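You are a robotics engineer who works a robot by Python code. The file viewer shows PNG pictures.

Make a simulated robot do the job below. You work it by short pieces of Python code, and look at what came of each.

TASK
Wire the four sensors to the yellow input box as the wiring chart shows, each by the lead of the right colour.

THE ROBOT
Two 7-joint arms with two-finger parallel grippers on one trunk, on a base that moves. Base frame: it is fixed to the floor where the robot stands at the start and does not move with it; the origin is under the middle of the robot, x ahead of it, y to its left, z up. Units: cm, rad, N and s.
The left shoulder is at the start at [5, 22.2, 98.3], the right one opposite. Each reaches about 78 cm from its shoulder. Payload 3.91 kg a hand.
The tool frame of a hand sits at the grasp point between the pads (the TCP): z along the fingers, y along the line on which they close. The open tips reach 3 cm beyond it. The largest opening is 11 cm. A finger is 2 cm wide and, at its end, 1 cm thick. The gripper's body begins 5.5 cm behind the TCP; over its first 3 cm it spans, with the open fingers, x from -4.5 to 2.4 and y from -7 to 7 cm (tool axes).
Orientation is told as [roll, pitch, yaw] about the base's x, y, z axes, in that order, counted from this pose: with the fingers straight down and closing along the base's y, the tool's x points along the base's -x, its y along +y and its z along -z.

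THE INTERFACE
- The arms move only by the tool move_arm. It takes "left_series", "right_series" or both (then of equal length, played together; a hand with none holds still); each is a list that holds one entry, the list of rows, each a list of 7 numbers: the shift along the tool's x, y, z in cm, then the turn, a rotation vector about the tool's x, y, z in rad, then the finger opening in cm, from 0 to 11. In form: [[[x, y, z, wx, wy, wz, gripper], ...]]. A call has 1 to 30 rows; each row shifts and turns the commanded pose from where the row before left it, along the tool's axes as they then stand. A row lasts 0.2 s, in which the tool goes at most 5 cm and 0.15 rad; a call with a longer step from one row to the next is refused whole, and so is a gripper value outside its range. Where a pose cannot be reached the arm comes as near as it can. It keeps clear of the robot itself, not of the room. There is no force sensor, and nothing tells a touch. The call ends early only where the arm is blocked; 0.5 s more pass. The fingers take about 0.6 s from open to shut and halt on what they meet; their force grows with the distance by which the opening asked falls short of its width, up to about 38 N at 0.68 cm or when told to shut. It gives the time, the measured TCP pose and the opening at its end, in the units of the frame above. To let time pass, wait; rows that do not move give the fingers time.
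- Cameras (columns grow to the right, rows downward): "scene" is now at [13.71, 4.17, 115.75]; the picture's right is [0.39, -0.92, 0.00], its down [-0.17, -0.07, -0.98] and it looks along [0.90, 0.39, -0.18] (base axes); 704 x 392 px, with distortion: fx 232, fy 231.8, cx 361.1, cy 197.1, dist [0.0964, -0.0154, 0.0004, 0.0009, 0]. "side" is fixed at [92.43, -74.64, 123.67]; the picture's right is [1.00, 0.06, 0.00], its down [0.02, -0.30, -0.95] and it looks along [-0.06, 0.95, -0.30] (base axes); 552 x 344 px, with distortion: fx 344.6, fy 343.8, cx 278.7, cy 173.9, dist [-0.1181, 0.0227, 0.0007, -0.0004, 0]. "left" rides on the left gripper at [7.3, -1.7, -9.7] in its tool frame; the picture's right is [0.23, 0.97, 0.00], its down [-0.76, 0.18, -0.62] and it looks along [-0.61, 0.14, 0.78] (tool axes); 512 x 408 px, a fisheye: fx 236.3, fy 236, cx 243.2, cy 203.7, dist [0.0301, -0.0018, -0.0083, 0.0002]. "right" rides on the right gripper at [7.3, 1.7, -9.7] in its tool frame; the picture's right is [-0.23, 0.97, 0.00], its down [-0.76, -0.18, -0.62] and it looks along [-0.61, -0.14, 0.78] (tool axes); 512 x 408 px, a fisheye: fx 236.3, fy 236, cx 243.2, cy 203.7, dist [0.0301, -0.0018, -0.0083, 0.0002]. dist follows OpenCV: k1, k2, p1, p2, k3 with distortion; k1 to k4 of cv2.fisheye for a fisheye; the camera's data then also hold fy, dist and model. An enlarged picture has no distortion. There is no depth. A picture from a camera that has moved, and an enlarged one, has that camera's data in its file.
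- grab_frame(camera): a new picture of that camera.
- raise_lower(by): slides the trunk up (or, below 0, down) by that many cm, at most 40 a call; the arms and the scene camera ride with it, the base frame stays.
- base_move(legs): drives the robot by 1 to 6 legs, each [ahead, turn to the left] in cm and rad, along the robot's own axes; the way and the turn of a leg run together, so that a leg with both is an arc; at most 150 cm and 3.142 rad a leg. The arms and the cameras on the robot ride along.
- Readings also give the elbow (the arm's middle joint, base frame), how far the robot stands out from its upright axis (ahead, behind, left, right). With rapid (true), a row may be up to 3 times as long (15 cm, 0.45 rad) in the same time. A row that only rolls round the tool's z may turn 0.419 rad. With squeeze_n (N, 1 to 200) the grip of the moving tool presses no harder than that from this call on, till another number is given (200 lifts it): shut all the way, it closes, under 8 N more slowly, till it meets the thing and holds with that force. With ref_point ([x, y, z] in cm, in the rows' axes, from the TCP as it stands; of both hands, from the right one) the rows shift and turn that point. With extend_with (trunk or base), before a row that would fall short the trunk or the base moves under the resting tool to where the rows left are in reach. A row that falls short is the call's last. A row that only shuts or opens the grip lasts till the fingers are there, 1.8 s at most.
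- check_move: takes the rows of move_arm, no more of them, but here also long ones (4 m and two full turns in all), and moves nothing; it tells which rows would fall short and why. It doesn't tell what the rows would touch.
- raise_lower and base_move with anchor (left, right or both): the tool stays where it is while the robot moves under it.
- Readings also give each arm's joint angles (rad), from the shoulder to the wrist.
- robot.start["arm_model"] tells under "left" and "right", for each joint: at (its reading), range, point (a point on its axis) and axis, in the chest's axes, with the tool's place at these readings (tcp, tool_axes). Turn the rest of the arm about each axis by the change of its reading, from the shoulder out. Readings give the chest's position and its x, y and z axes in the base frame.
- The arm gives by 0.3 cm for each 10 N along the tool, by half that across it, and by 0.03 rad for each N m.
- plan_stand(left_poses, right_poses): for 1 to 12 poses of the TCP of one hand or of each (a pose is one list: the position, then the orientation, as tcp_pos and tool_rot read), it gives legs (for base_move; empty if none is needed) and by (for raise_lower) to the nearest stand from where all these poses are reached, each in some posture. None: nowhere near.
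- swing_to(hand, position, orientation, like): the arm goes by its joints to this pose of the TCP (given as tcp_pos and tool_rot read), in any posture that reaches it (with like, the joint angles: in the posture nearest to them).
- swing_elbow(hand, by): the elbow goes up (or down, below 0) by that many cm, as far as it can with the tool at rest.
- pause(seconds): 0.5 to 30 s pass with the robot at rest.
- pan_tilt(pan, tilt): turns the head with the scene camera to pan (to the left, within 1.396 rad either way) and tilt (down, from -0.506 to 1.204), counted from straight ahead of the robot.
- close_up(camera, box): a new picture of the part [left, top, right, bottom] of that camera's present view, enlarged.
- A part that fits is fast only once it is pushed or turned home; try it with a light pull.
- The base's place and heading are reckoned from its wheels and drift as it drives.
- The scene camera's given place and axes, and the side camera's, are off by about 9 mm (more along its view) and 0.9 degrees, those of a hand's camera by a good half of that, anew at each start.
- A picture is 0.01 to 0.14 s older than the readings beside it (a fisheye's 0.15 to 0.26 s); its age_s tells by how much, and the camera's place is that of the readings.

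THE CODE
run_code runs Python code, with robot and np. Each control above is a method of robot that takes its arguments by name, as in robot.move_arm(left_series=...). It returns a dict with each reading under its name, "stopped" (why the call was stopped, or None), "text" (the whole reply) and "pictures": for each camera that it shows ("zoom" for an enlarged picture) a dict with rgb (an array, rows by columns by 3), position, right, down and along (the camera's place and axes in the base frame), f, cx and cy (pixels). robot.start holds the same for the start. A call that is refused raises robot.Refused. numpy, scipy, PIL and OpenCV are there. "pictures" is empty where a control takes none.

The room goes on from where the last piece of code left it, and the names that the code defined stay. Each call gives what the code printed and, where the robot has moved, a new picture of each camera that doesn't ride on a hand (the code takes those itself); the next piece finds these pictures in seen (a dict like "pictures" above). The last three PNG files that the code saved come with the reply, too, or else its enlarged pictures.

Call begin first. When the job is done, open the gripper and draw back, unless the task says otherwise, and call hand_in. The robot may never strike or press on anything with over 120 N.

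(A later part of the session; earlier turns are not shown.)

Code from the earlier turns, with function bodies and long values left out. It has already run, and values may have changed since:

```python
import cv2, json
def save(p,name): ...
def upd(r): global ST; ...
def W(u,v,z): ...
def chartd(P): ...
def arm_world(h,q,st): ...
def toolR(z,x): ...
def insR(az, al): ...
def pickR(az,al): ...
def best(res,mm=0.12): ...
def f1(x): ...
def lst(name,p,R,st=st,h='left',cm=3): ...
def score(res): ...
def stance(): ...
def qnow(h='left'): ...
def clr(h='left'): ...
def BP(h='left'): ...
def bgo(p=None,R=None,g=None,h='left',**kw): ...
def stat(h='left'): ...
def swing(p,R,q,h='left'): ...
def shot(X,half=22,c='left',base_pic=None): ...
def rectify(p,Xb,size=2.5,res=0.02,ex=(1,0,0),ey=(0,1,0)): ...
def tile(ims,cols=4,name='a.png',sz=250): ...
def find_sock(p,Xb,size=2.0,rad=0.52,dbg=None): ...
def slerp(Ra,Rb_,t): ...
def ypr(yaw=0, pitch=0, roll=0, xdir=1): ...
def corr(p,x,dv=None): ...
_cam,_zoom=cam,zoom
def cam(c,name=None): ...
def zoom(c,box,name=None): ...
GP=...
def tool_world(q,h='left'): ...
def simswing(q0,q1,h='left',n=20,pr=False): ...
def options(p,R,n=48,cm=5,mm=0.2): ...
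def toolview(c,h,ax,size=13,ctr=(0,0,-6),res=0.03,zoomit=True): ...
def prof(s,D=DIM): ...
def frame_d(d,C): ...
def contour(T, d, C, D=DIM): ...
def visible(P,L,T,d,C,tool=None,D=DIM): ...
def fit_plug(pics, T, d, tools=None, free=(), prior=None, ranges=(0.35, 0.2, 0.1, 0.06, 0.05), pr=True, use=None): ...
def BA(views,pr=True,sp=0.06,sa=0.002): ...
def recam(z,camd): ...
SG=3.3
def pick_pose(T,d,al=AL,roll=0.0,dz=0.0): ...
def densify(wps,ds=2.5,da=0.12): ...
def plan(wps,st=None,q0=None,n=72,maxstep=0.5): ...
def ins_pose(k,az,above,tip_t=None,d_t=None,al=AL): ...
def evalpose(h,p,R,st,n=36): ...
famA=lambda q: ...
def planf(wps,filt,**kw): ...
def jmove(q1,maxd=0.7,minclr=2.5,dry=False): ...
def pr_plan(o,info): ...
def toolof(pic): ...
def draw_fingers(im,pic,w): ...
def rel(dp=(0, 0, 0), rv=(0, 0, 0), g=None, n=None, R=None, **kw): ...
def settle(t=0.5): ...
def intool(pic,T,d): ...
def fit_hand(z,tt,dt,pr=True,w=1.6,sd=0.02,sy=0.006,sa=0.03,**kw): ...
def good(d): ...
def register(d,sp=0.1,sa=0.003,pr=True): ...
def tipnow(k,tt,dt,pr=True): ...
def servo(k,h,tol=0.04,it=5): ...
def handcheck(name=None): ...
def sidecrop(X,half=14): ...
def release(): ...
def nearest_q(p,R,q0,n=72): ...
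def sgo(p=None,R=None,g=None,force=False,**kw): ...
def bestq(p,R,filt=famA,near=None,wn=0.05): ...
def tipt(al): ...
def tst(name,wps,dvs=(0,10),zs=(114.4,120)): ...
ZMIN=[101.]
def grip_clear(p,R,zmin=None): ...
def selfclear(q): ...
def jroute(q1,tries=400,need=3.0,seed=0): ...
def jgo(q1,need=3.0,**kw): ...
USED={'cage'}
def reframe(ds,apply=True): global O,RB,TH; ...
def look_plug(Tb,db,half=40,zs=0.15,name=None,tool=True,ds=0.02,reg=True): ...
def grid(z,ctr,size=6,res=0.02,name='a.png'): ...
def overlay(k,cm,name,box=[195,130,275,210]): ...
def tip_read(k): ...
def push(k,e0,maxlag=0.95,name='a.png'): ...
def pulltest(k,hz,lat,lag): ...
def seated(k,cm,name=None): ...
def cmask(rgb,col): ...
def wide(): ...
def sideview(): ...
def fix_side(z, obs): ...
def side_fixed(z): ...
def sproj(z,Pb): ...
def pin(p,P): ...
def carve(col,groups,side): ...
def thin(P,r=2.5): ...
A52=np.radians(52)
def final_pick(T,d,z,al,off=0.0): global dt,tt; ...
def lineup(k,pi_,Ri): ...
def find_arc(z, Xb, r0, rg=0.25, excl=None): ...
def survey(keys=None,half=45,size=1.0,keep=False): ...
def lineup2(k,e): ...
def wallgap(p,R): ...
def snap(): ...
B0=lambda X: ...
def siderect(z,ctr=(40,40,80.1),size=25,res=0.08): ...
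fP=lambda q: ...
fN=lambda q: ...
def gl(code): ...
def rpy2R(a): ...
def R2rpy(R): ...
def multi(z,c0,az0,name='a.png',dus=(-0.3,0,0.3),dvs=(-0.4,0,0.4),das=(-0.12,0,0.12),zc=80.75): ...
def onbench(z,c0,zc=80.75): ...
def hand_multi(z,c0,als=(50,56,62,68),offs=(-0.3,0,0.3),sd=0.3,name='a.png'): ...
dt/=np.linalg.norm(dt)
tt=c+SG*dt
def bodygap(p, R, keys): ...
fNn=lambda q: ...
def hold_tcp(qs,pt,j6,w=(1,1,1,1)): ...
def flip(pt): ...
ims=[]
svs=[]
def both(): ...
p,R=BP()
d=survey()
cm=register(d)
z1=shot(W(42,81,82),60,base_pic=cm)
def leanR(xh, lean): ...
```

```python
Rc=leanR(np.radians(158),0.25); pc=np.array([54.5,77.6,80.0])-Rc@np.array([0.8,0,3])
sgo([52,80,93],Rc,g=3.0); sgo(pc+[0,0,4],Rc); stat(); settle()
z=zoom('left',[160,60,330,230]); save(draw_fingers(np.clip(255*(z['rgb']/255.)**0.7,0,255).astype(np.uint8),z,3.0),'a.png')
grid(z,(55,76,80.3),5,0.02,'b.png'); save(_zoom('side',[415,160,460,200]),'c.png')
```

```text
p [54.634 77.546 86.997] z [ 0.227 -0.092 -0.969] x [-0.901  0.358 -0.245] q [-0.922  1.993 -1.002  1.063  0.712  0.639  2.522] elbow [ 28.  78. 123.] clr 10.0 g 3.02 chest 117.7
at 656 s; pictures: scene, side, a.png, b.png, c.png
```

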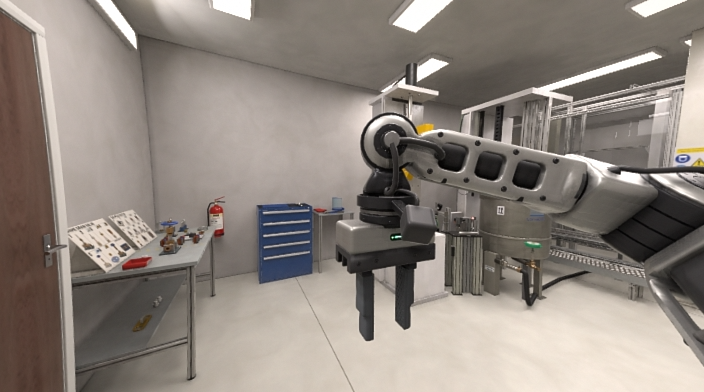

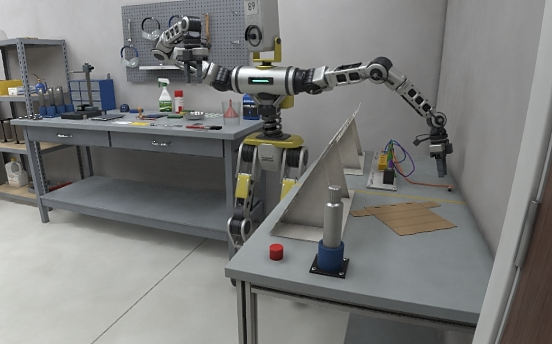

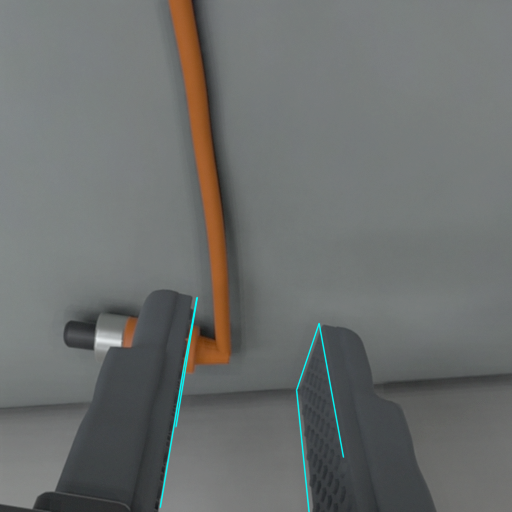

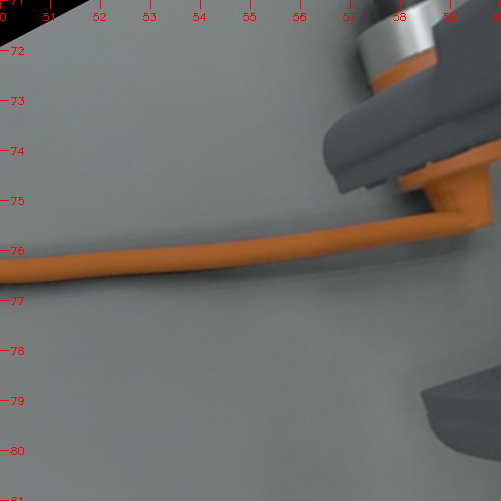

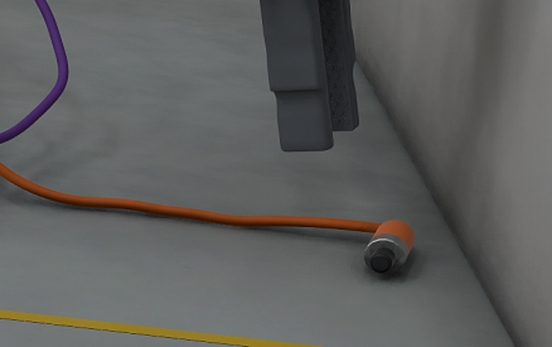

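```python
Rc=leanR(np.radians(166),0.25); pc=np.array([54.6,76.05,0])-Rc@np.array([1.0,0,3]); pc[2]=83.08
sgo(pc+[0,0,1.5],Rc,g=2.2); settle(); p,R=BP(); print(p)
rel(pc-p+[0,0,0.4],n=3); settle(); ims=[]; snap(); svs=[_zoom('side',[428,172,456,198])['rgb']]
rel([0,0,-0.4],n=2); settle(); snap(); svs.append(_zoom('side',[428,172,456,198])['rgb']); stat()
tile(ims,2,'a.png',450); save(np.hstack(svs),'b.png')
```

```text
Traceback (most recent call last):
  File "code155", line 2, in <module>
    sgo(pc+[0,0,1.5],Rc,g=2.2); settle(); p,R=BP(); print(p)
    ~~~^^^^^^^^^^^^^^^^^^^^^^^
  File "code47", line 15, in sgo
    if (x is None or x[1]<min(0.08,m0-0.01) or x[0]<2.5) and not force: raise RuntimeError('look-ahead fails at %s %s'%(pp_.round(1),x))
                                                                        ^^^^^^^^^^^^^^^^^^^^^^^^^^^^^^^^^^^^^^^^^^^^^^^^^^^^^^^^^^^^^^^^
RuntimeError: look-ahead fails at [54.8 76.  84.6] (np.float64(8.711252729946596), np.float64(0.030559536330438064), array([-1.121,  1.988, -0.8  ,  1.   ,  0.648,  0.596,  2.759]))
at 656 s; pictures: none, as the robot has not moved
```

```python
r=upd(robot.swing_elbow(hand='left',by=3.0)); stat()
sgo(pc+[0,0,1.5],Rc,g=2.2); settle(); p,R=BP(); stat()
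rel(pc-p+[0,0,0.4],n=3); settle(); ims=[]; snap(); svs=[_zoom('side',[428,172,456,198])['rgb']]
rel([0,0,-0.4],n=2); settle(); snap(); svs.append(_zoom('side',[428,172,456,198])['rgb']); stat()
tile(ims,2,'a.png',450); save(np.hstack(svs),'b.png')
```

```text
p [54.634 77.505 87.027] z [ 0.228 -0.092 -0.969] x [-0.9    0.36  -0.245] q [-0.81   1.963 -1.009  1.063  0.557  0.602  2.597] elbow [ 28.  79. 123.] clr 10.3 g 3.02 chest 117.78
p [54.851 75.958 84.537] z [ 0.246 -0.063 -0.967] x [-0.939  0.233 -0.254] q [-1.038  1.943 -0.792  0.99   0.511  0.567  2.819] elbow [ 28.  78. 121.] clr 8.8 g 2.23 chest 117.78
[54.829 76.076 83.557] 2.23
[54.905 76.024 83.137] 2.23
p [54.905 76.024 83.137] z [ 0.247 -0.063 -0.967] x [-0.938  0.234 -0.255] q [-1.114  1.913 -0.703  0.958  0.483  0.555  2.836] elbow [ 28.  78. 120.] clr 8.1 g 2.23 chest 117.78
at 661 s; pictures: scene, side, a.png, b.png
```

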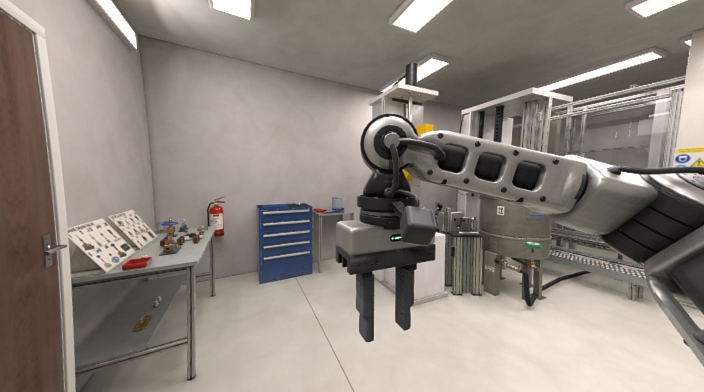

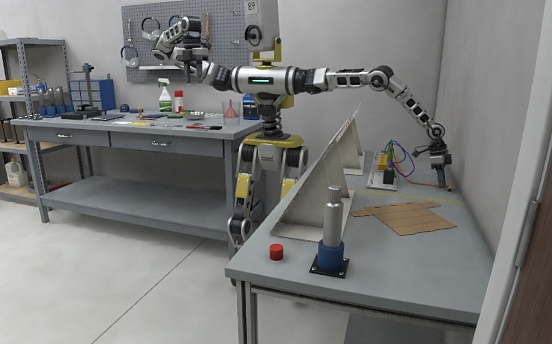

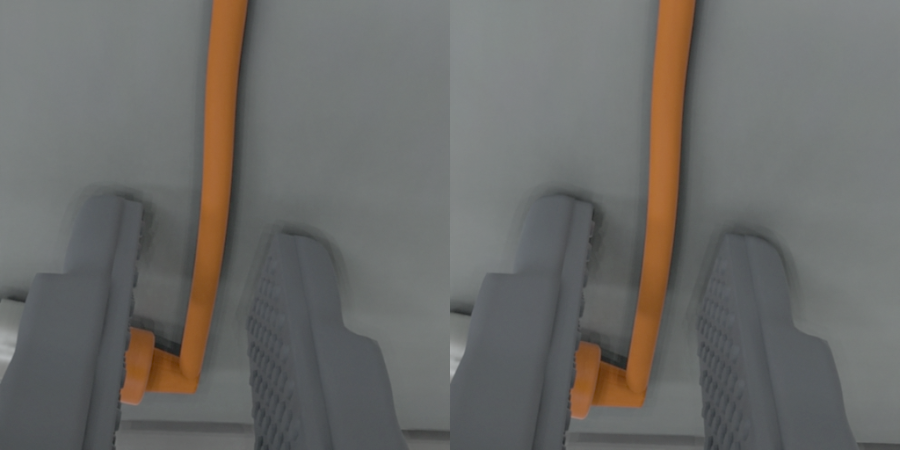

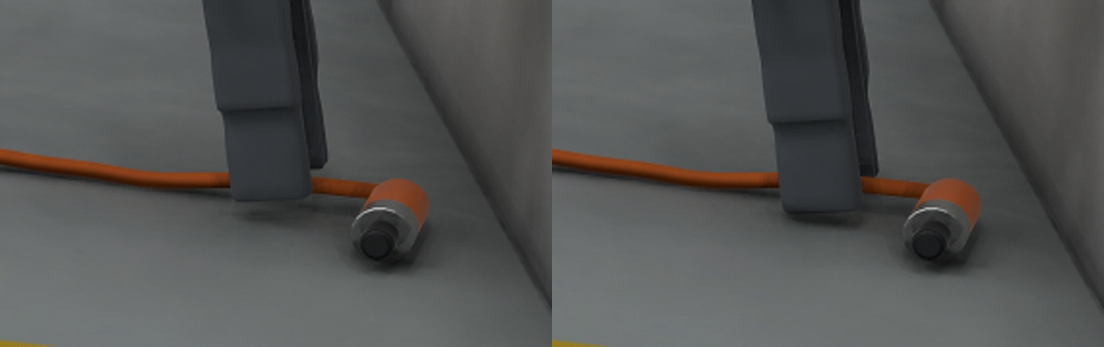

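```python
rel([0,0,-0.05],g=0.9,n=2); rel(g=0.2,n=2); rel(n=2); stat(); ims=[]; snap()
rel([-0.5,0,1.2],n=4); snap(); svs=[_zoom('side',[415,165,460,200])['rgb']]
r=upd(robot.swing_elbow(hand='left',by=5.0)); stat()
rel([-2.5,-0.5,0],rv=[0,0,-0.15],n=6); snap(); svs.append(_zoom('side',[415,165,460,200])['rgb']); stat()
tile(ims,3,'a.png',400); save(np.hstack(svs),'b.png')
```

```text
p [54.896 76.022 83.137] z [ 0.247 -0.063 -0.967] x [-0.938  0.234 -0.255] q [-1.114  1.913 -0.703  0.958  0.483  0.555  2.836] elbow [ 28.  78. 120.] clr 8.1 g 0.36 chest 117.78
[54.896 76.022 83.137] 0.36
[54.374 76.038 84.327] 0.36
p [54.398 76.024 84.317] z [ 0.247 -0.063 -0.967] x [-0.938  0.234 -0.255] q [-1.014  1.951 -0.808  1.028  0.517  0.543  2.808] elbow [ 28.  78. 122.] clr 9.1 g 0.36 chest 117.78
[51.901 75.533 84.357] 0.36
p [51.901 75.533 84.357] z [ 0.233 -0.098 -0.967] x [-0.895  0.368 -0.253] q [-0.833  1.979 -0.901  1.183  0.522  0.456  2.606] elbow [ 28.  79. 124.] clr 10.3 g 0.36 chest 117.78
at 666 s; pictures: scene, side, a.png, b.png
```

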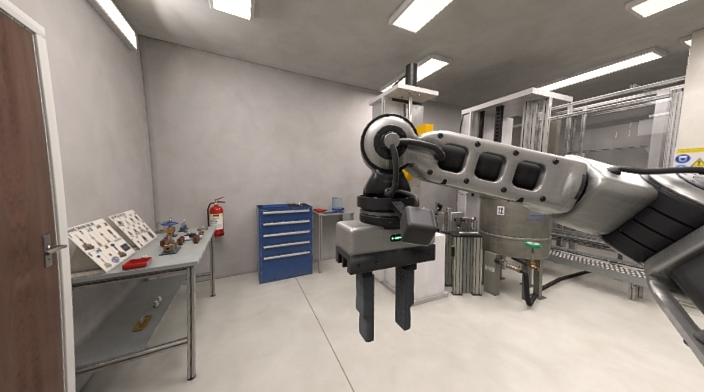

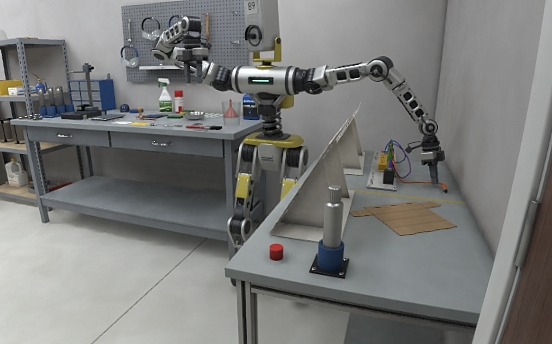

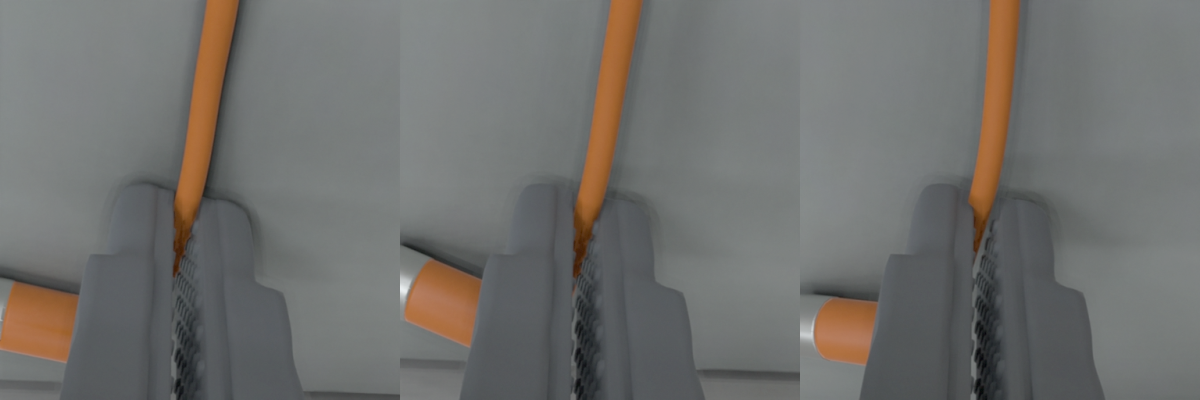

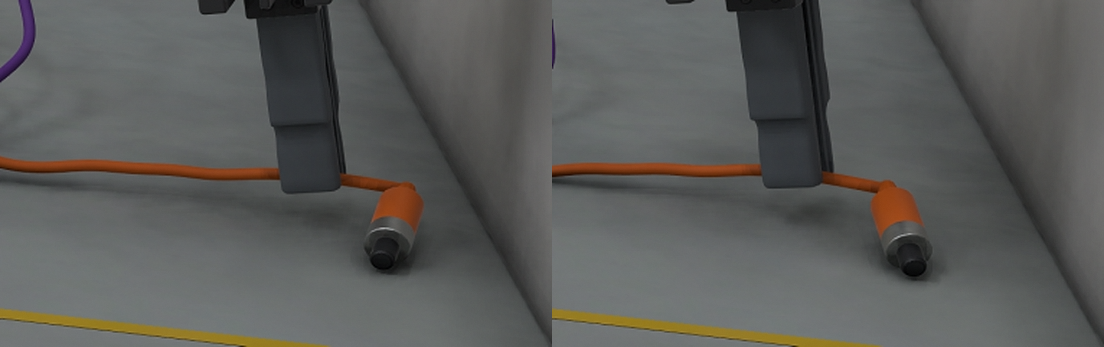

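```python
svs=[]
rel([-4.2,-1.0,0],rv=[0,0,-0.25],n=8); svs.append(_zoom('side',[400,160,460,205])['rgb']); stat()
rel([0,0,-1.0],n=4); settle(); svs.append(_zoom('side',[400,160,460,205])['rgb']); stat()
save(np.hstack(svs),'b.png'); save(cam('left')['rgb'],'a.png')
```

```text
p [47.725 74.542 84.277] z [ 0.198 -0.147 -0.969] x [-0.776  0.58  -0.246] q [-0.602  2.011 -0.997  1.386  0.487  0.347  2.32 ] elbow [ 27.  80. 126.] clr 11.7 g 0.36 chest 117.78
p [47.692 74.471 83.277] z [ 0.2   -0.147 -0.969] x [-0.777  0.578 -0.248] q [-0.63   1.984 -0.963  1.368  0.478  0.337  2.327] elbow [ 28.  80. 125.] clr 11.3 g 0.36 chest 117.78
at 670 s; pictures: scene, side, b.png, a.png
```

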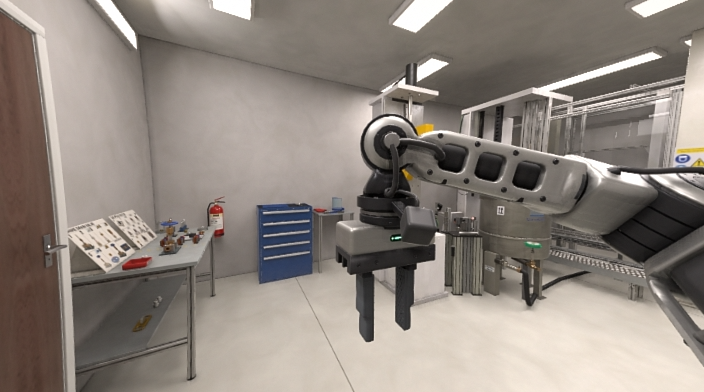

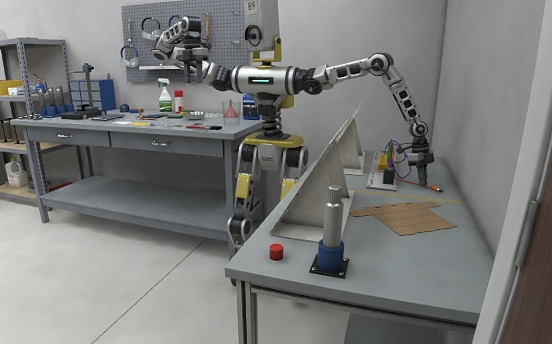

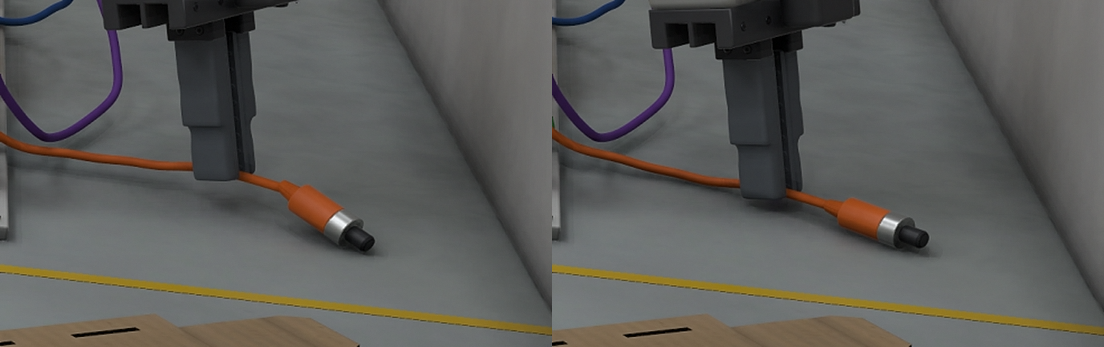

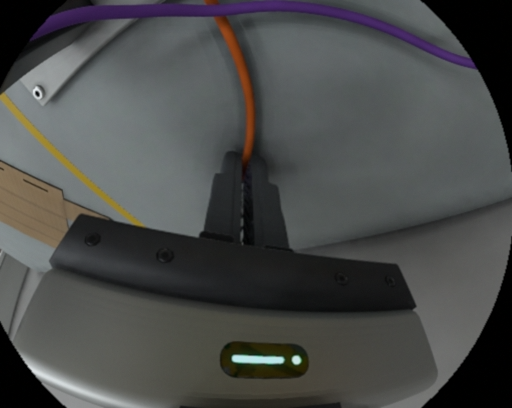

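```python
rel(g=0.8,n=2); rel(g=2.0,n=2); rel(n=2); svs=[_zoom('side',[400,160,460,205])['rgb']]
rel([1.5,-1.0,5],g=3.2,n=6); settle(); svs.append(_zoom('side',[400,160,460,205])['rgb'])
sgo([52.5,71,90],pickR(-0.65,1.1)); stat(); settle()
z=zoom('left',[160,50,330,220]); grid(z,(52,71,80.75),6,0.02,'a.png'); save(np.hstack(svs),'b.png')
```

```text
p [52.627 71.028 89.947] z [ 0.359 -0.272 -0.893] x [-0.712  0.539 -0.45 ] q [-0.401  2.039 -1.079  1.332  0.548  0.276  2.22 ] elbow [ 27.  82. 129.] clr 12.7 g 3.2 chest 117.78
at 676 s; pictures: scene, side, a.png, b.png
```

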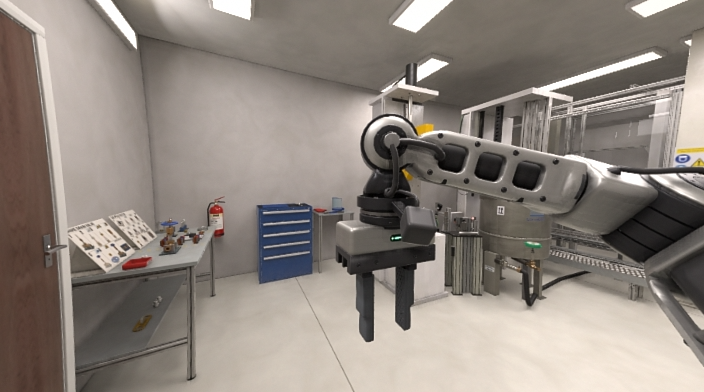

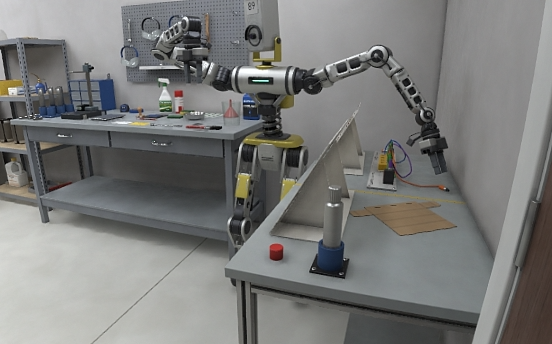

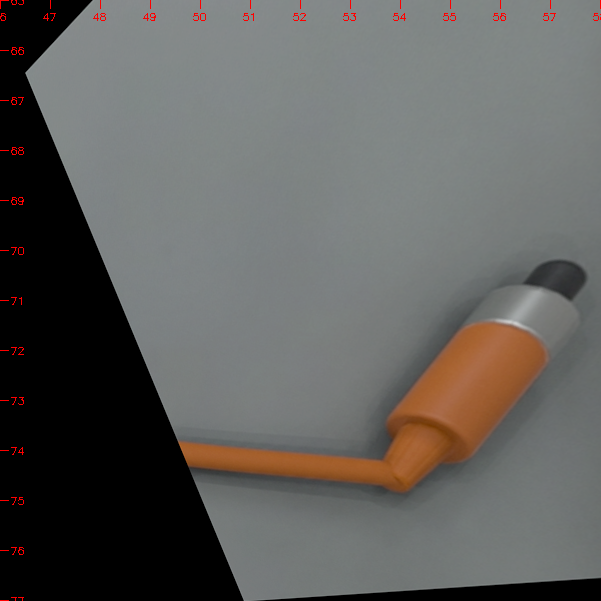

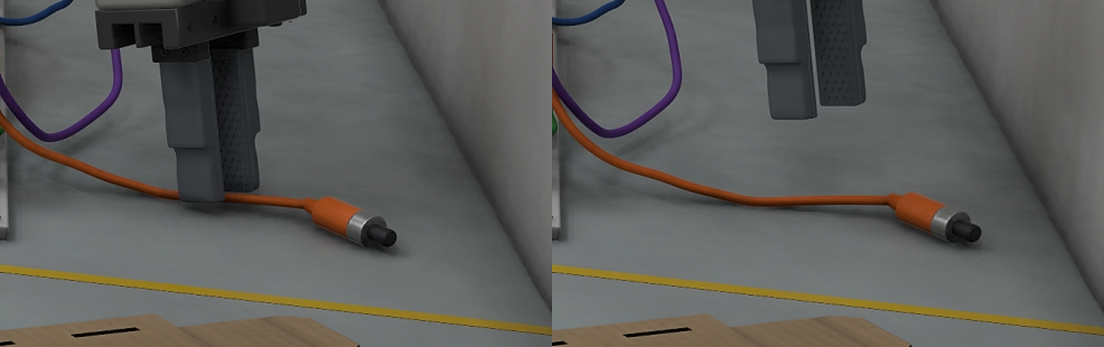

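```python
rel(n=5)
T,dB,z=look_plug(np.array([57.3,70.3,80.75]),np.array([0.618,-0.786,0]),half=50,name='a.png',ds=0.02,reg=False)
pp,Rp=pick_pose(T,dB,A52); print(pp,wallgap(pp,Rp))
pa,Ra=BP(); o,info=planf([(pa,Ra),(pp+[0,0,4],Rp),(pp,Rp)],fP,q0=qnow()); pr_plan(o,info)
st1=stance()
for dv in (5,10):
  for zc in (114.4,118):
    for az in (2.6,2.7,2.8):
        pi_,Ri=ins_pose('prox',az,-1.1,tipt(A52),al=A52)
        o,info=planf([(pi_+[0,0,6],Ri),(pi_,Ri)],fP,st=(st1[0],st1[1]+dv,st1[2],zc)); print(dv,zc,az,bodygap(pi_,Ri,['lev']),info,o and o[-1][2].round(2))
```

```text
fit n 120 med 0.0032 inl 0.99 {}
plug [57.34  70.374 80.719] [ 0.627 -0.779  0.011] tool [52.581 71.024 89.908]
[54.488 73.915 82.979] 4.006119033405106
(0.62, 'clr', 8.4, 'margin', 0.49)
   [52.6 71.1 89.9] [-0.53  2.08 -1.04  1.34  0.81  0.31  2.04] 12.8 0.49
   [54.5 73.9 87. ] [-0.27  1.88 -1.28  1.25  1.35  0.46  1.14] 10.5 0.69
   [54.5 73.9 83. ] [-0.14  1.74 -1.32  1.16  1.28  0.4   1.12] 8.4 0.82
5 114.4 2.6 {'lev': 2.1} (0.31, 'clr', 5.7, 'margin', 0.22) [ 1.27  2.2  -2.34  1.   -1.13  1.73  2.72]
5 114.4 2.7 {'lev': 2.9} (0.6, 'clr', 4.7, 'margin', 0.18) [ 1.35  2.19 -2.39  0.89 -1.1   1.79  2.73]
5 114.4 2.8 {'lev': 3.7} (1.05, 'clr', 3.8, 'margin', 0.13) [ 1.42  2.18 -2.43  0.78 -1.07  1.85  2.74]
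5 118 2.6 {'lev': 2.1} (0.24, 'clr', 5.5, 'margin', 0.3) [-0.18  1.56 -2.23  0.92  0.2   1.41  2.18]
5 118 2.7 {'lev': 2.9} (0.75, 'clr', 5.1, 'margin', 0.14) [ 1.6   2.22 -2.42  0.8  -1.3   1.84  2.75]
5 118 2.8 {'lev': 3.7} (0.92, 'clr', 3.4, 'margin', 0.24) [-0.75  1.41 -1.79  0.67  0.4   1.66  2.25]
10 114.4 2.6 {'lev': 2.1} (0.02, 'clr', 6.5, 'margin', 0.44) [ 0.12  1.81 -2.12  1.1  -0.2   1.42  2.43]
10 114.4 2.7 {'lev': 2.9} (0.08, 'clr', 5.4, 'margin', 0.38) [ 0.05  1.75 -2.19  1.02 -0.02  1.5   2.39]
10 114.4 2.8 {'lev': 3.7} (0.39, 'clr', 3.8, 'margin', 0.37) [-0.29  1.65 -2.06  0.93  0.23  1.6   2.32]
10 118 2.6 {'lev': 2.1} (0.04, 'clr', 8.1, 'margin', 0.36) [ 0.16  1.7  -2.2   1.03 -0.13  1.4   2.42]
10 118 2.7 {'lev': 2.9} (0.12, 'clr', 6.5, 'margin', 0.41) [-0.45  1.62 -1.8   0.94  0.13  1.49  2.35]
10 118 2.8 {'lev': 3.7} (0.93, 'clr', 5.9, 'margin', 0.11) [ 1.54  2.14 -2.45  0.84 -1.09  1.83  2.89]
at 677 s; pictures: scene, side, a.png
```

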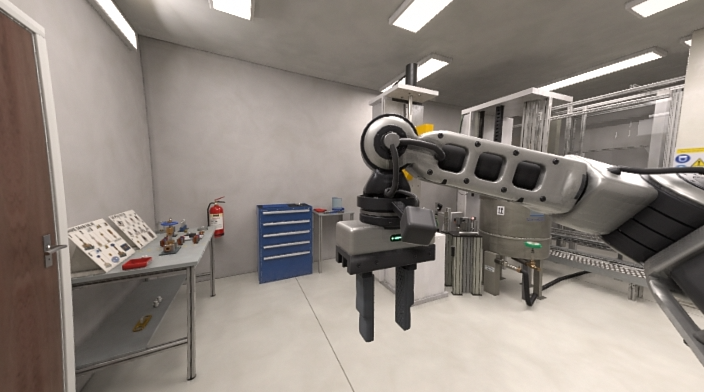

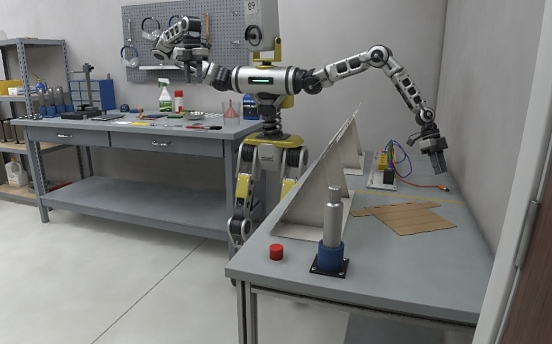

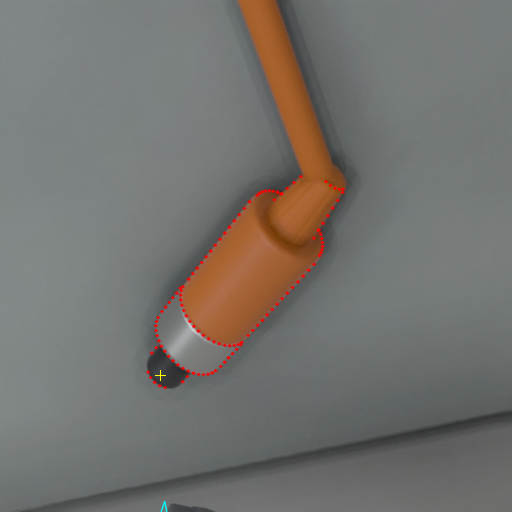

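```python
sgo(pp+[0,0,6],Rp,g=3.2); sgo(pp+[0,0,3.5],Rp); stat()
T,dB,z=look_plug(T,dB,half=60,ds=0.01,reg=False)
final_pick(T,dB,z,A52)
save(_zoom('side',[420,165,460,198]),'c.png')
```

```text
p [54.686 74.134 86.537] z [ 0.388 -0.476 -0.789] x [-0.496  0.613 -0.615] q [ 0.553  1.848 -1.765  1.234  0.724  0.271  1.471] elbow [ 29.  91. 123.] clr 9.6 g 3.2 chest 117.78
fit n 116 med 0.0031 inl 0.93 {}
plug [57.354 70.32  80.69 ] [ 0.631 -0.776  0.015] tool [54.534 74.112 86.549]
dp [-0.047 -0.264 -3.63 ]
fit n 105 med 0.005 inl 0.94 {}
plug [57.308 70.334 80.804] [ 0.63  -0.776  0.01 ] tool [54.512 73.73  83.832]
dp [-0.071  0.133 -0.769]
fit n 99 med 0.0028 inl 0.97 {}
plug [57.384 70.246 80.652] [ 0.633 -0.774  0.012] tool [54.521 73.783 82.877]
p [54.471 73.931 82.907] z [ 0.387 -0.478 -0.789] x [-0.496  0.613 -0.615] q [ 0.679  1.749 -1.925  1.15   0.878  0.279  1.328] elbow [ 30.  90. 120.] clr 7.9 g 3.2 chest 117.78
before [-2.218 -0.003  4.554] [-0.795  0.004  0.606]
fit n 50 med 0.0054 inl 0.96 {}
tip [-2.227 -0.032  4.565] dir [-0.788 -0.008  0.616] alpha 52.0 centre [ 0.373 -0.006  2.533]
fit n 52 med 0.0052 inl 0.94 {}
tip [-2.222 -0.037  4.582] dir [-0.783 -0.009  0.622] alpha 51.5 centre [ 0.362 -0.009  2.529]
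p [54.439 73.933 84.937] z [ 0.388 -0.478 -0.788] x [-0.497  0.612 -0.615] q [ 0.604  1.805 -1.824  1.201  0.78   0.267  1.414] elbow [ 30.  90. 122.] clr 8.9 g 1.44 chest 117.78
at 687 s; pictures: scene, side, a.png, b.png, c.png
```

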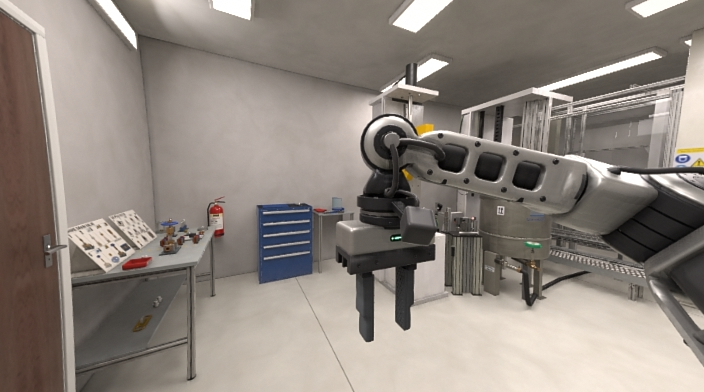

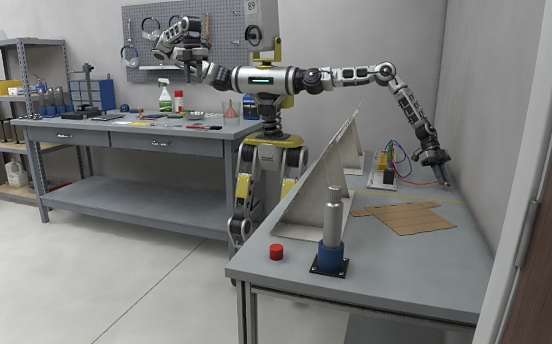

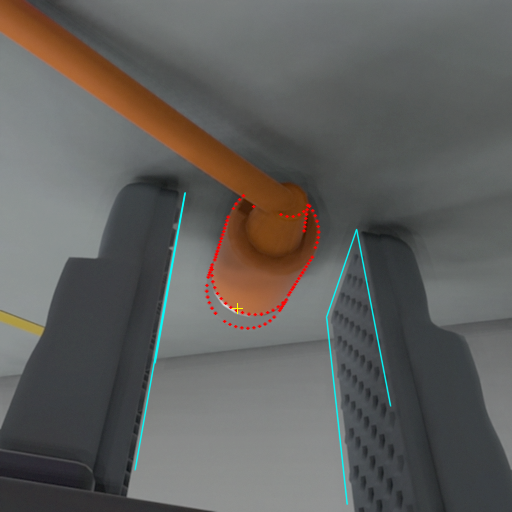

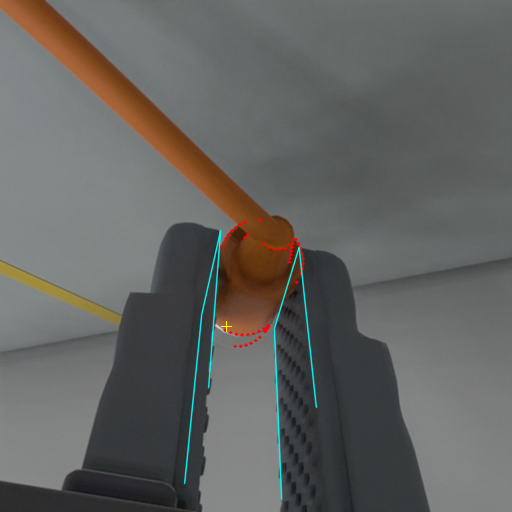

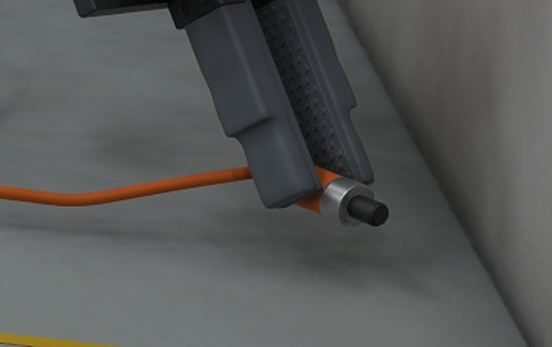

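```python
al=np.arctan2(-dt[0],dt[2]); svs=[]
def sv_(): svs.append(_zoom('side',[372,122,462,200])['rgb'])
sgo([53,77,89],pickR(-0.95,1.3)); sv_()
sgo([52,87,90],ypr(0.6,0,0,1)); sv_(); stat()
sgo([51,97,92],ypr(0.6,0,0,1)); sv_(); stat()
save(np.hstack([s[:,60:490] for s in svs]),'b.png'); save(cam('left')['rgb'],'a.png')
```

```text
p [52.001 87.058 89.977] z [ 0.002 -0.002 -1.   ] x [-0.564  0.825 -0.003] q [-0.133  1.911 -1.541  1.044  0.14   0.871  2.112] elbow [ 28.  86. 126.] clr 11.4 g 1.44 chest 117.96
p [51.141 96.869 92.107] z [ 0.001 -0.003 -1.   ] x [-0.564  0.825 -0.003] q [ 0.094  1.941 -2.     1.07   0.393  0.927  1.789] elbow [ 28.  89. 127.] clr 12.0 g 1.44 chest 117.96
at 692 s; pictures: scene, side, b.png, a.png
```

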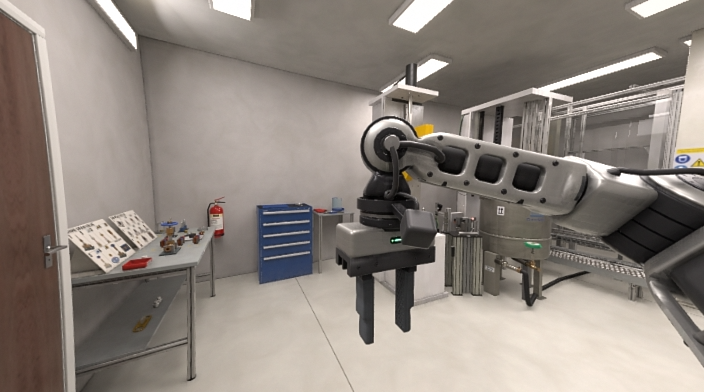

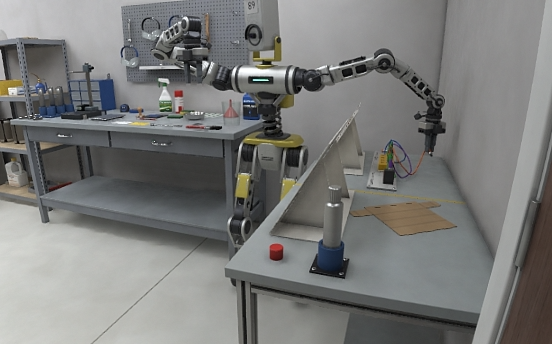

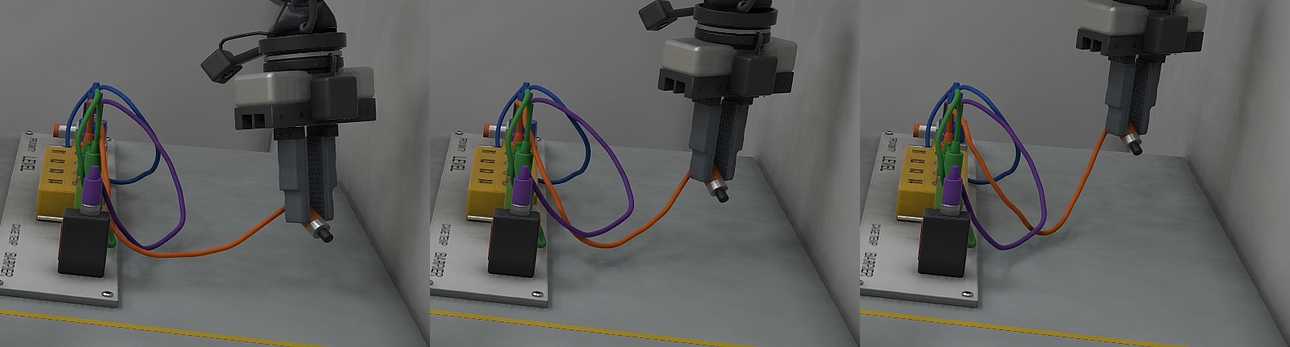

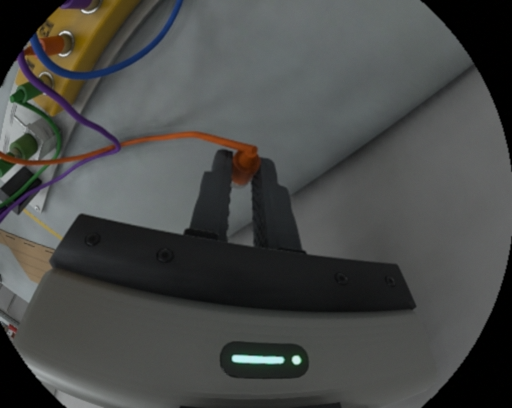

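```python
st1=stance(); print(st1)
r=upd(robot.base_move(legs=[[-9.6,0]],anchor='left')); print(r['stopped']); settle(); stat(); print(stance())
svs=[]; ims=[]
sgo([49,103,92],ypr(0.6,0,0,1)); sv_(); settle(); ims.append(cam('left')['rgb'])
sgo([47,109,93],ypr(0.6,0,0,1)); sv_(); settle(); ims.append(cam('left')['rgb']); stat()
save(np.hstack([s[:,60:490] for s in svs]),'b.png'); save(np.hstack(ims),'a.png')
```

```text
(np.float64(-21.966167727259336), np.float64(93.34981947234147), np.float64(-1.5890738514722744), np.float64(117.89703968525184))
None
p [51.17  96.876 92.097] z [-0.001 -0.001 -1.   ] x [-0.567  0.824  0.   ] q [-0.157  1.997 -1.559  1.143  0.194  0.86   2.07 ] elbow [ 28.  95. 128.] clr 12.7 g 1.44 chest 118.04
(np.float64(-21.79138133467329), np.float64(102.61864624367378), np.float64(-1.588073851472274), np.float64(117.97703968525185))
p [ 47.09  108.86   92.897] z [ 0.001 -0.003 -1.   ] x [-0.561  0.828 -0.003] q [ 0.14   2.077 -2.044  1.325  0.386  0.806  1.679] elbow [ 27.  99. 130.] clr 13.8 g 1.44 chest 118.04
at 699 s; pictures: scene, side, b.png, a.png
```

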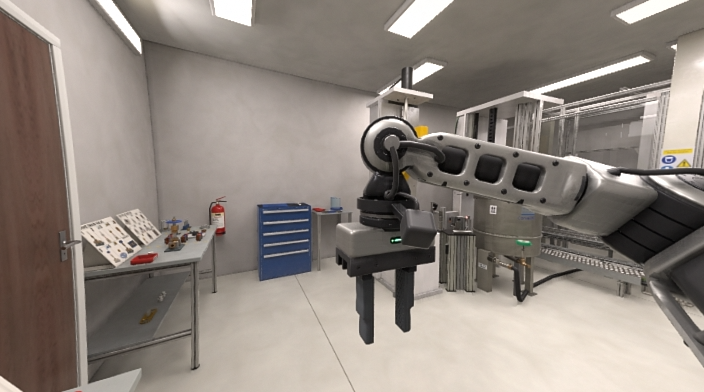

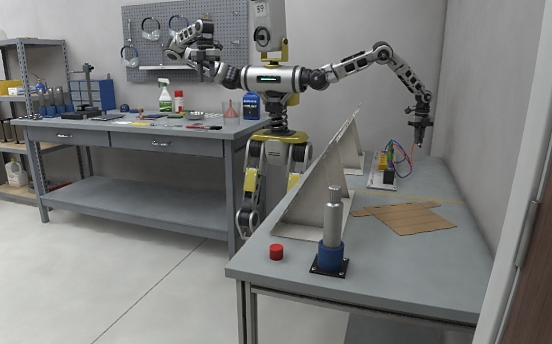

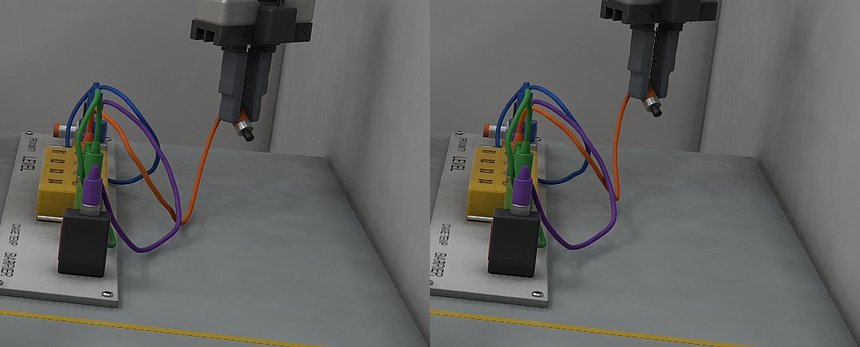

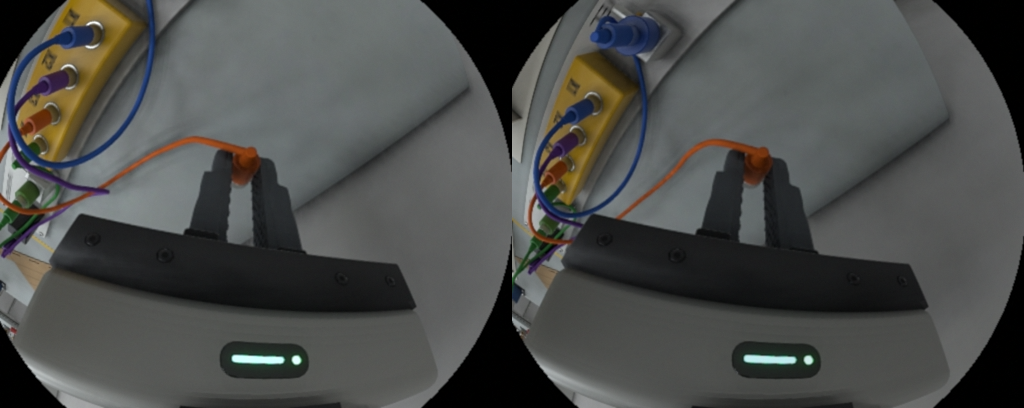

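```python
svs=[]; ims=[]
sgo([45,114,94],insR(2.35,0.4)); sv_(); settle(); ims.append(cam('left')['rgb']); stat()
pi_,Ri=ins_pose('prox',2.65,-1.1,tt,al=al)
sgo(pi_+[4.5,-1.5,6],Ri); sv_(); settle(); ims.append(cam('left')['rgb']); stat()
d=survey(size=1.6); print(list(good(d))); reframe([d]); handcheck()
save(np.hstack([s[:,30:460] for s in svs]),'b.png'); save(np.hstack(ims),'a.png')
```

```text
p [ 44.96  113.932  94.147] z [-0.267  0.278 -0.923] x [-0.648  0.657  0.386] q [-0.143  1.932 -1.998  1.143  0.232  1.087  2.   ] elbow [ 28.  96. 127.] clr 11.9 g 1.44 chest 118.04
p [ 40.824 116.046  95.717] z [-0.692  0.368 -0.621] x [-0.547  0.293  0.784] q [-0.283  1.646 -2.056  0.735  0.148  1.693  2.274] elbow [ 30.  98. 118.] clr 7.1 g 1.44 chest 118.04
['X2', 'X1']
reframe [ 0.039 -0.227  0.002  0.   ] n 2 rms 0.05665695278276345
fit n 61 med 0.0098 inl 0.85 {}
tip [-2.255  0.     4.549] dir [-0.788 -0.     0.615] alpha 52.0 centre [0.347 0.001 2.519]
at 704 s; pictures: scene, side, b.png, a.png
```

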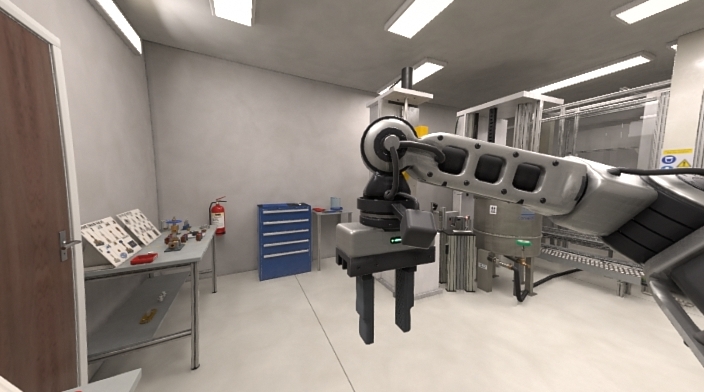

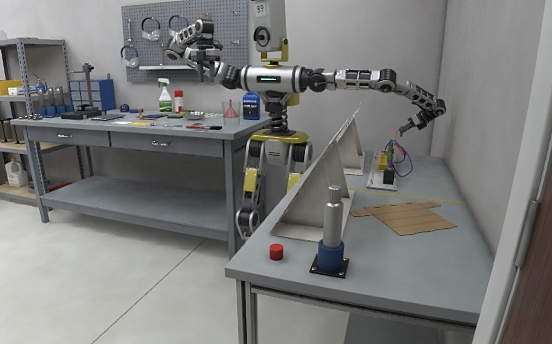

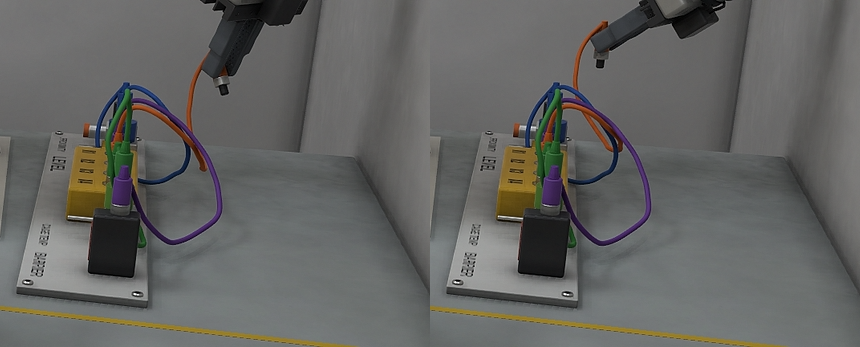

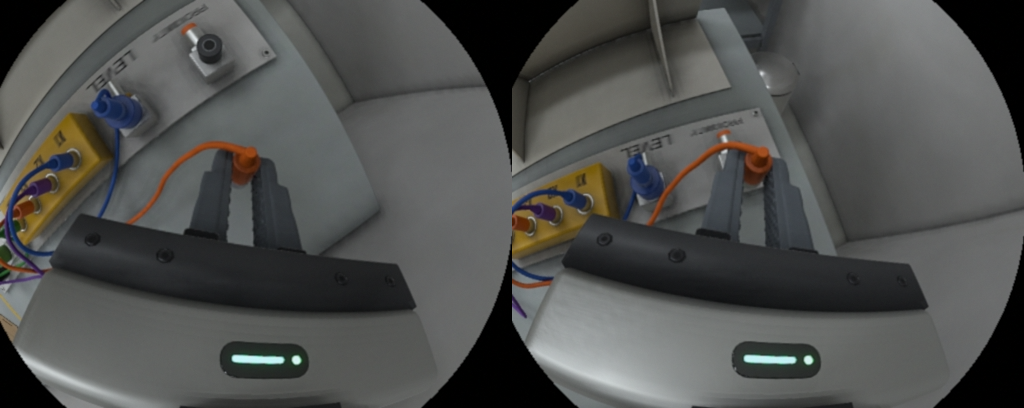

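```python
t_,dd_=handcheck(); al=np.arctan2(-dt[0],dt[2]); print(al,tt,dt)
sgo(pi_+[0,0,5],Ri); stat(); e,dd,d=tipnow('prox',tt,dt); print(list(good(d)))
full=cam('left')['rgb']
e=lineup2('prox',e); save(np.hstack([_zoom('side',[372,125,422,185])['rgb'],cv2.resize(full,(435,347))]),'c.png'); stat()
```

```text
fit n 60 med 0.0098 inl 0.87 {}
tip [-2.253  0.006  4.552] dir [-0.788  0.001  0.616] alpha 52.0 centre [0.347 0.003 2.52 ]
0.8994059054340195 [-2.222 -0.037  4.582] [-0.783 -0.009  0.622]
p [ 36.443 117.326  94.595] z [-0.691  0.371 -0.621] x [-0.546  0.295  0.784] q [-0.271  1.773 -1.97   1.075  0.047  1.463  2.292] elbow [ 29.  96. 122.] clr 9.3 g 1.44 chest 118.04
reg ['X2'] [-0.03  0.05 -0.03] [ 1.   0.1 -0.9] rms 0.06
tip-socket [ 0.097 -0.062  3.891] dir [-0.007 -0.004 -1.   ]
['X2']
reg ['X2', 'prox'] [-0.03  0.05 -0.  ] [ 0.7  0.1 -0.1] rms 0.02
tip-socket [-1.123 -0.161  1.923] dir [-0.005 -0.006 -1.   ]
{'X2': array([0.35 , 0.5  , 0.007]), 'X1': array([0, 0, 1]), 'lev': array([0, 0, 1]), 'prox': array([0.873, 0.498, 0.003])}
reg ['X1'] [ 0.  0. -0.] [ 0.1 -0.1  0. ] rms 0.0
tip-socket [-0.026 -0.006  0.472] dir [ 0.001 -0.01  -1.   ]
fit n 61 med 0.0084 inl 0.92 {}
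tip [-2.255  0.008  4.55 ] dir [-0.788  0.002  0.616] alpha 52.0 centre [0.345 0.003 2.517]
p [ 36.366 117.419  91.375] z [-0.684  0.375 -0.626] x [-0.549  0.302  0.78 ] q [-0.267  1.698 -1.948  1.031  0.056  1.426  2.321] elbow [ 30.  97. 120.] clr 8.0 g 1.44 chest 118.04
at 708 s; pictures: scene, side, a.png, b.png, c.png
```

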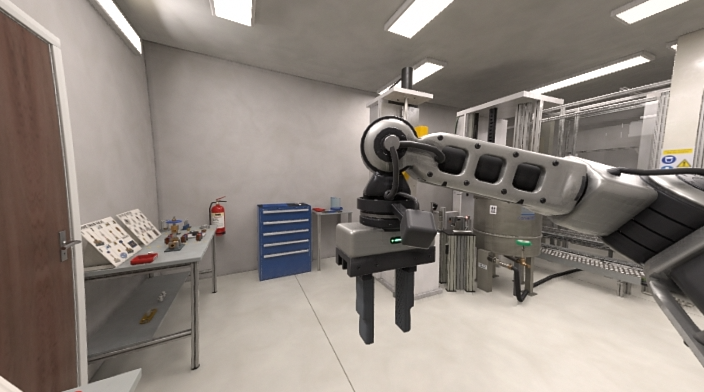

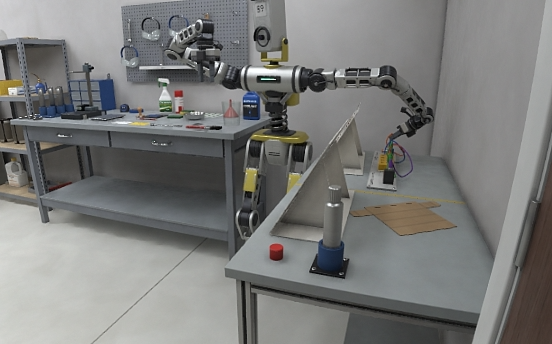

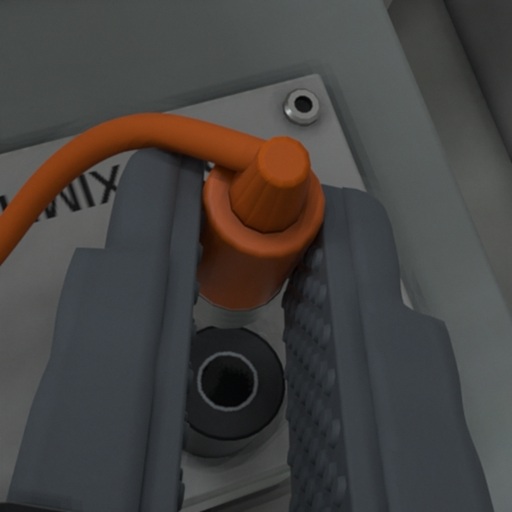

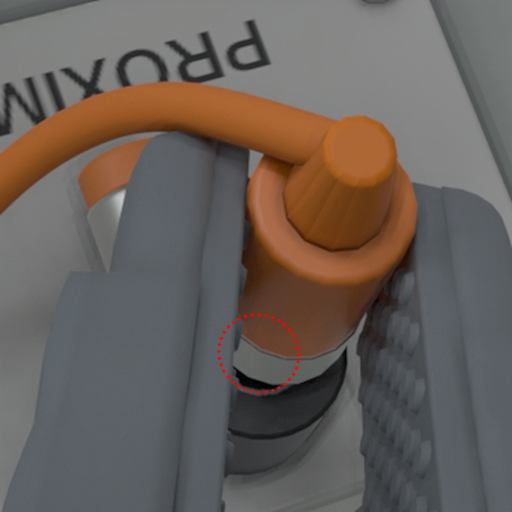

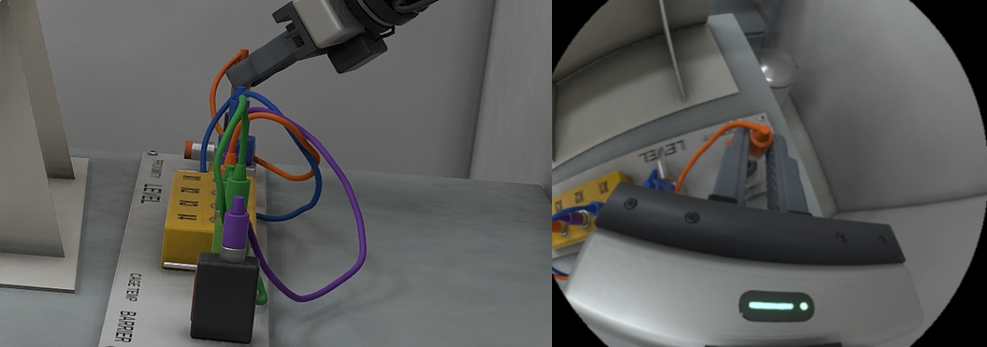

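```python
hz,lat,lag=push('prox',e,maxlag=0.8); print(lat,lag)
```

```text
cmd -0.35 depth -0.19 lag 0.16 [-0.02  0.03 -0.17] [-0.09  0.02 -0.23] slip [-0.03  0.05 -0.03] ['X1']
cmd -0.70 depth -0.40 lag 0.30 [-0.03  0.06 -0.38] [ 0.03 -0.06 -0.44] slip [-0.03  0.05 -0.03] ['X1']
cmd -1.05 depth -0.60 lag 0.45 [-0.05  0.01 -0.6 ] [-0.09  0.04 -0.58] slip [-0.03  0.05 -0.03] ['X1']
cmd -1.30 depth -0.69 lag 0.61 [-0.11  0.01 -0.69] [-0.14 -0.14 -0.67] slip [-0.03  0.05 -0.03] ['X1']
cmd -1.55 depth -1.14 lag 0.41 [-0.08 -0.02 -1.11] [-0.11  0.06 -1.2 ] slip [-0.02  0.04 -0.02] ['X1']
cmd -1.80 depth -1.13 lag 0.67 [-0.06  0.01 -1.09] [-0.11  0.07 -1.21] slip [-0.02  0.04 -0.02] ['X1']
home
0.167513382820155 0.6726973840530024
at 716 s; pictures: scene, side, a.png
```

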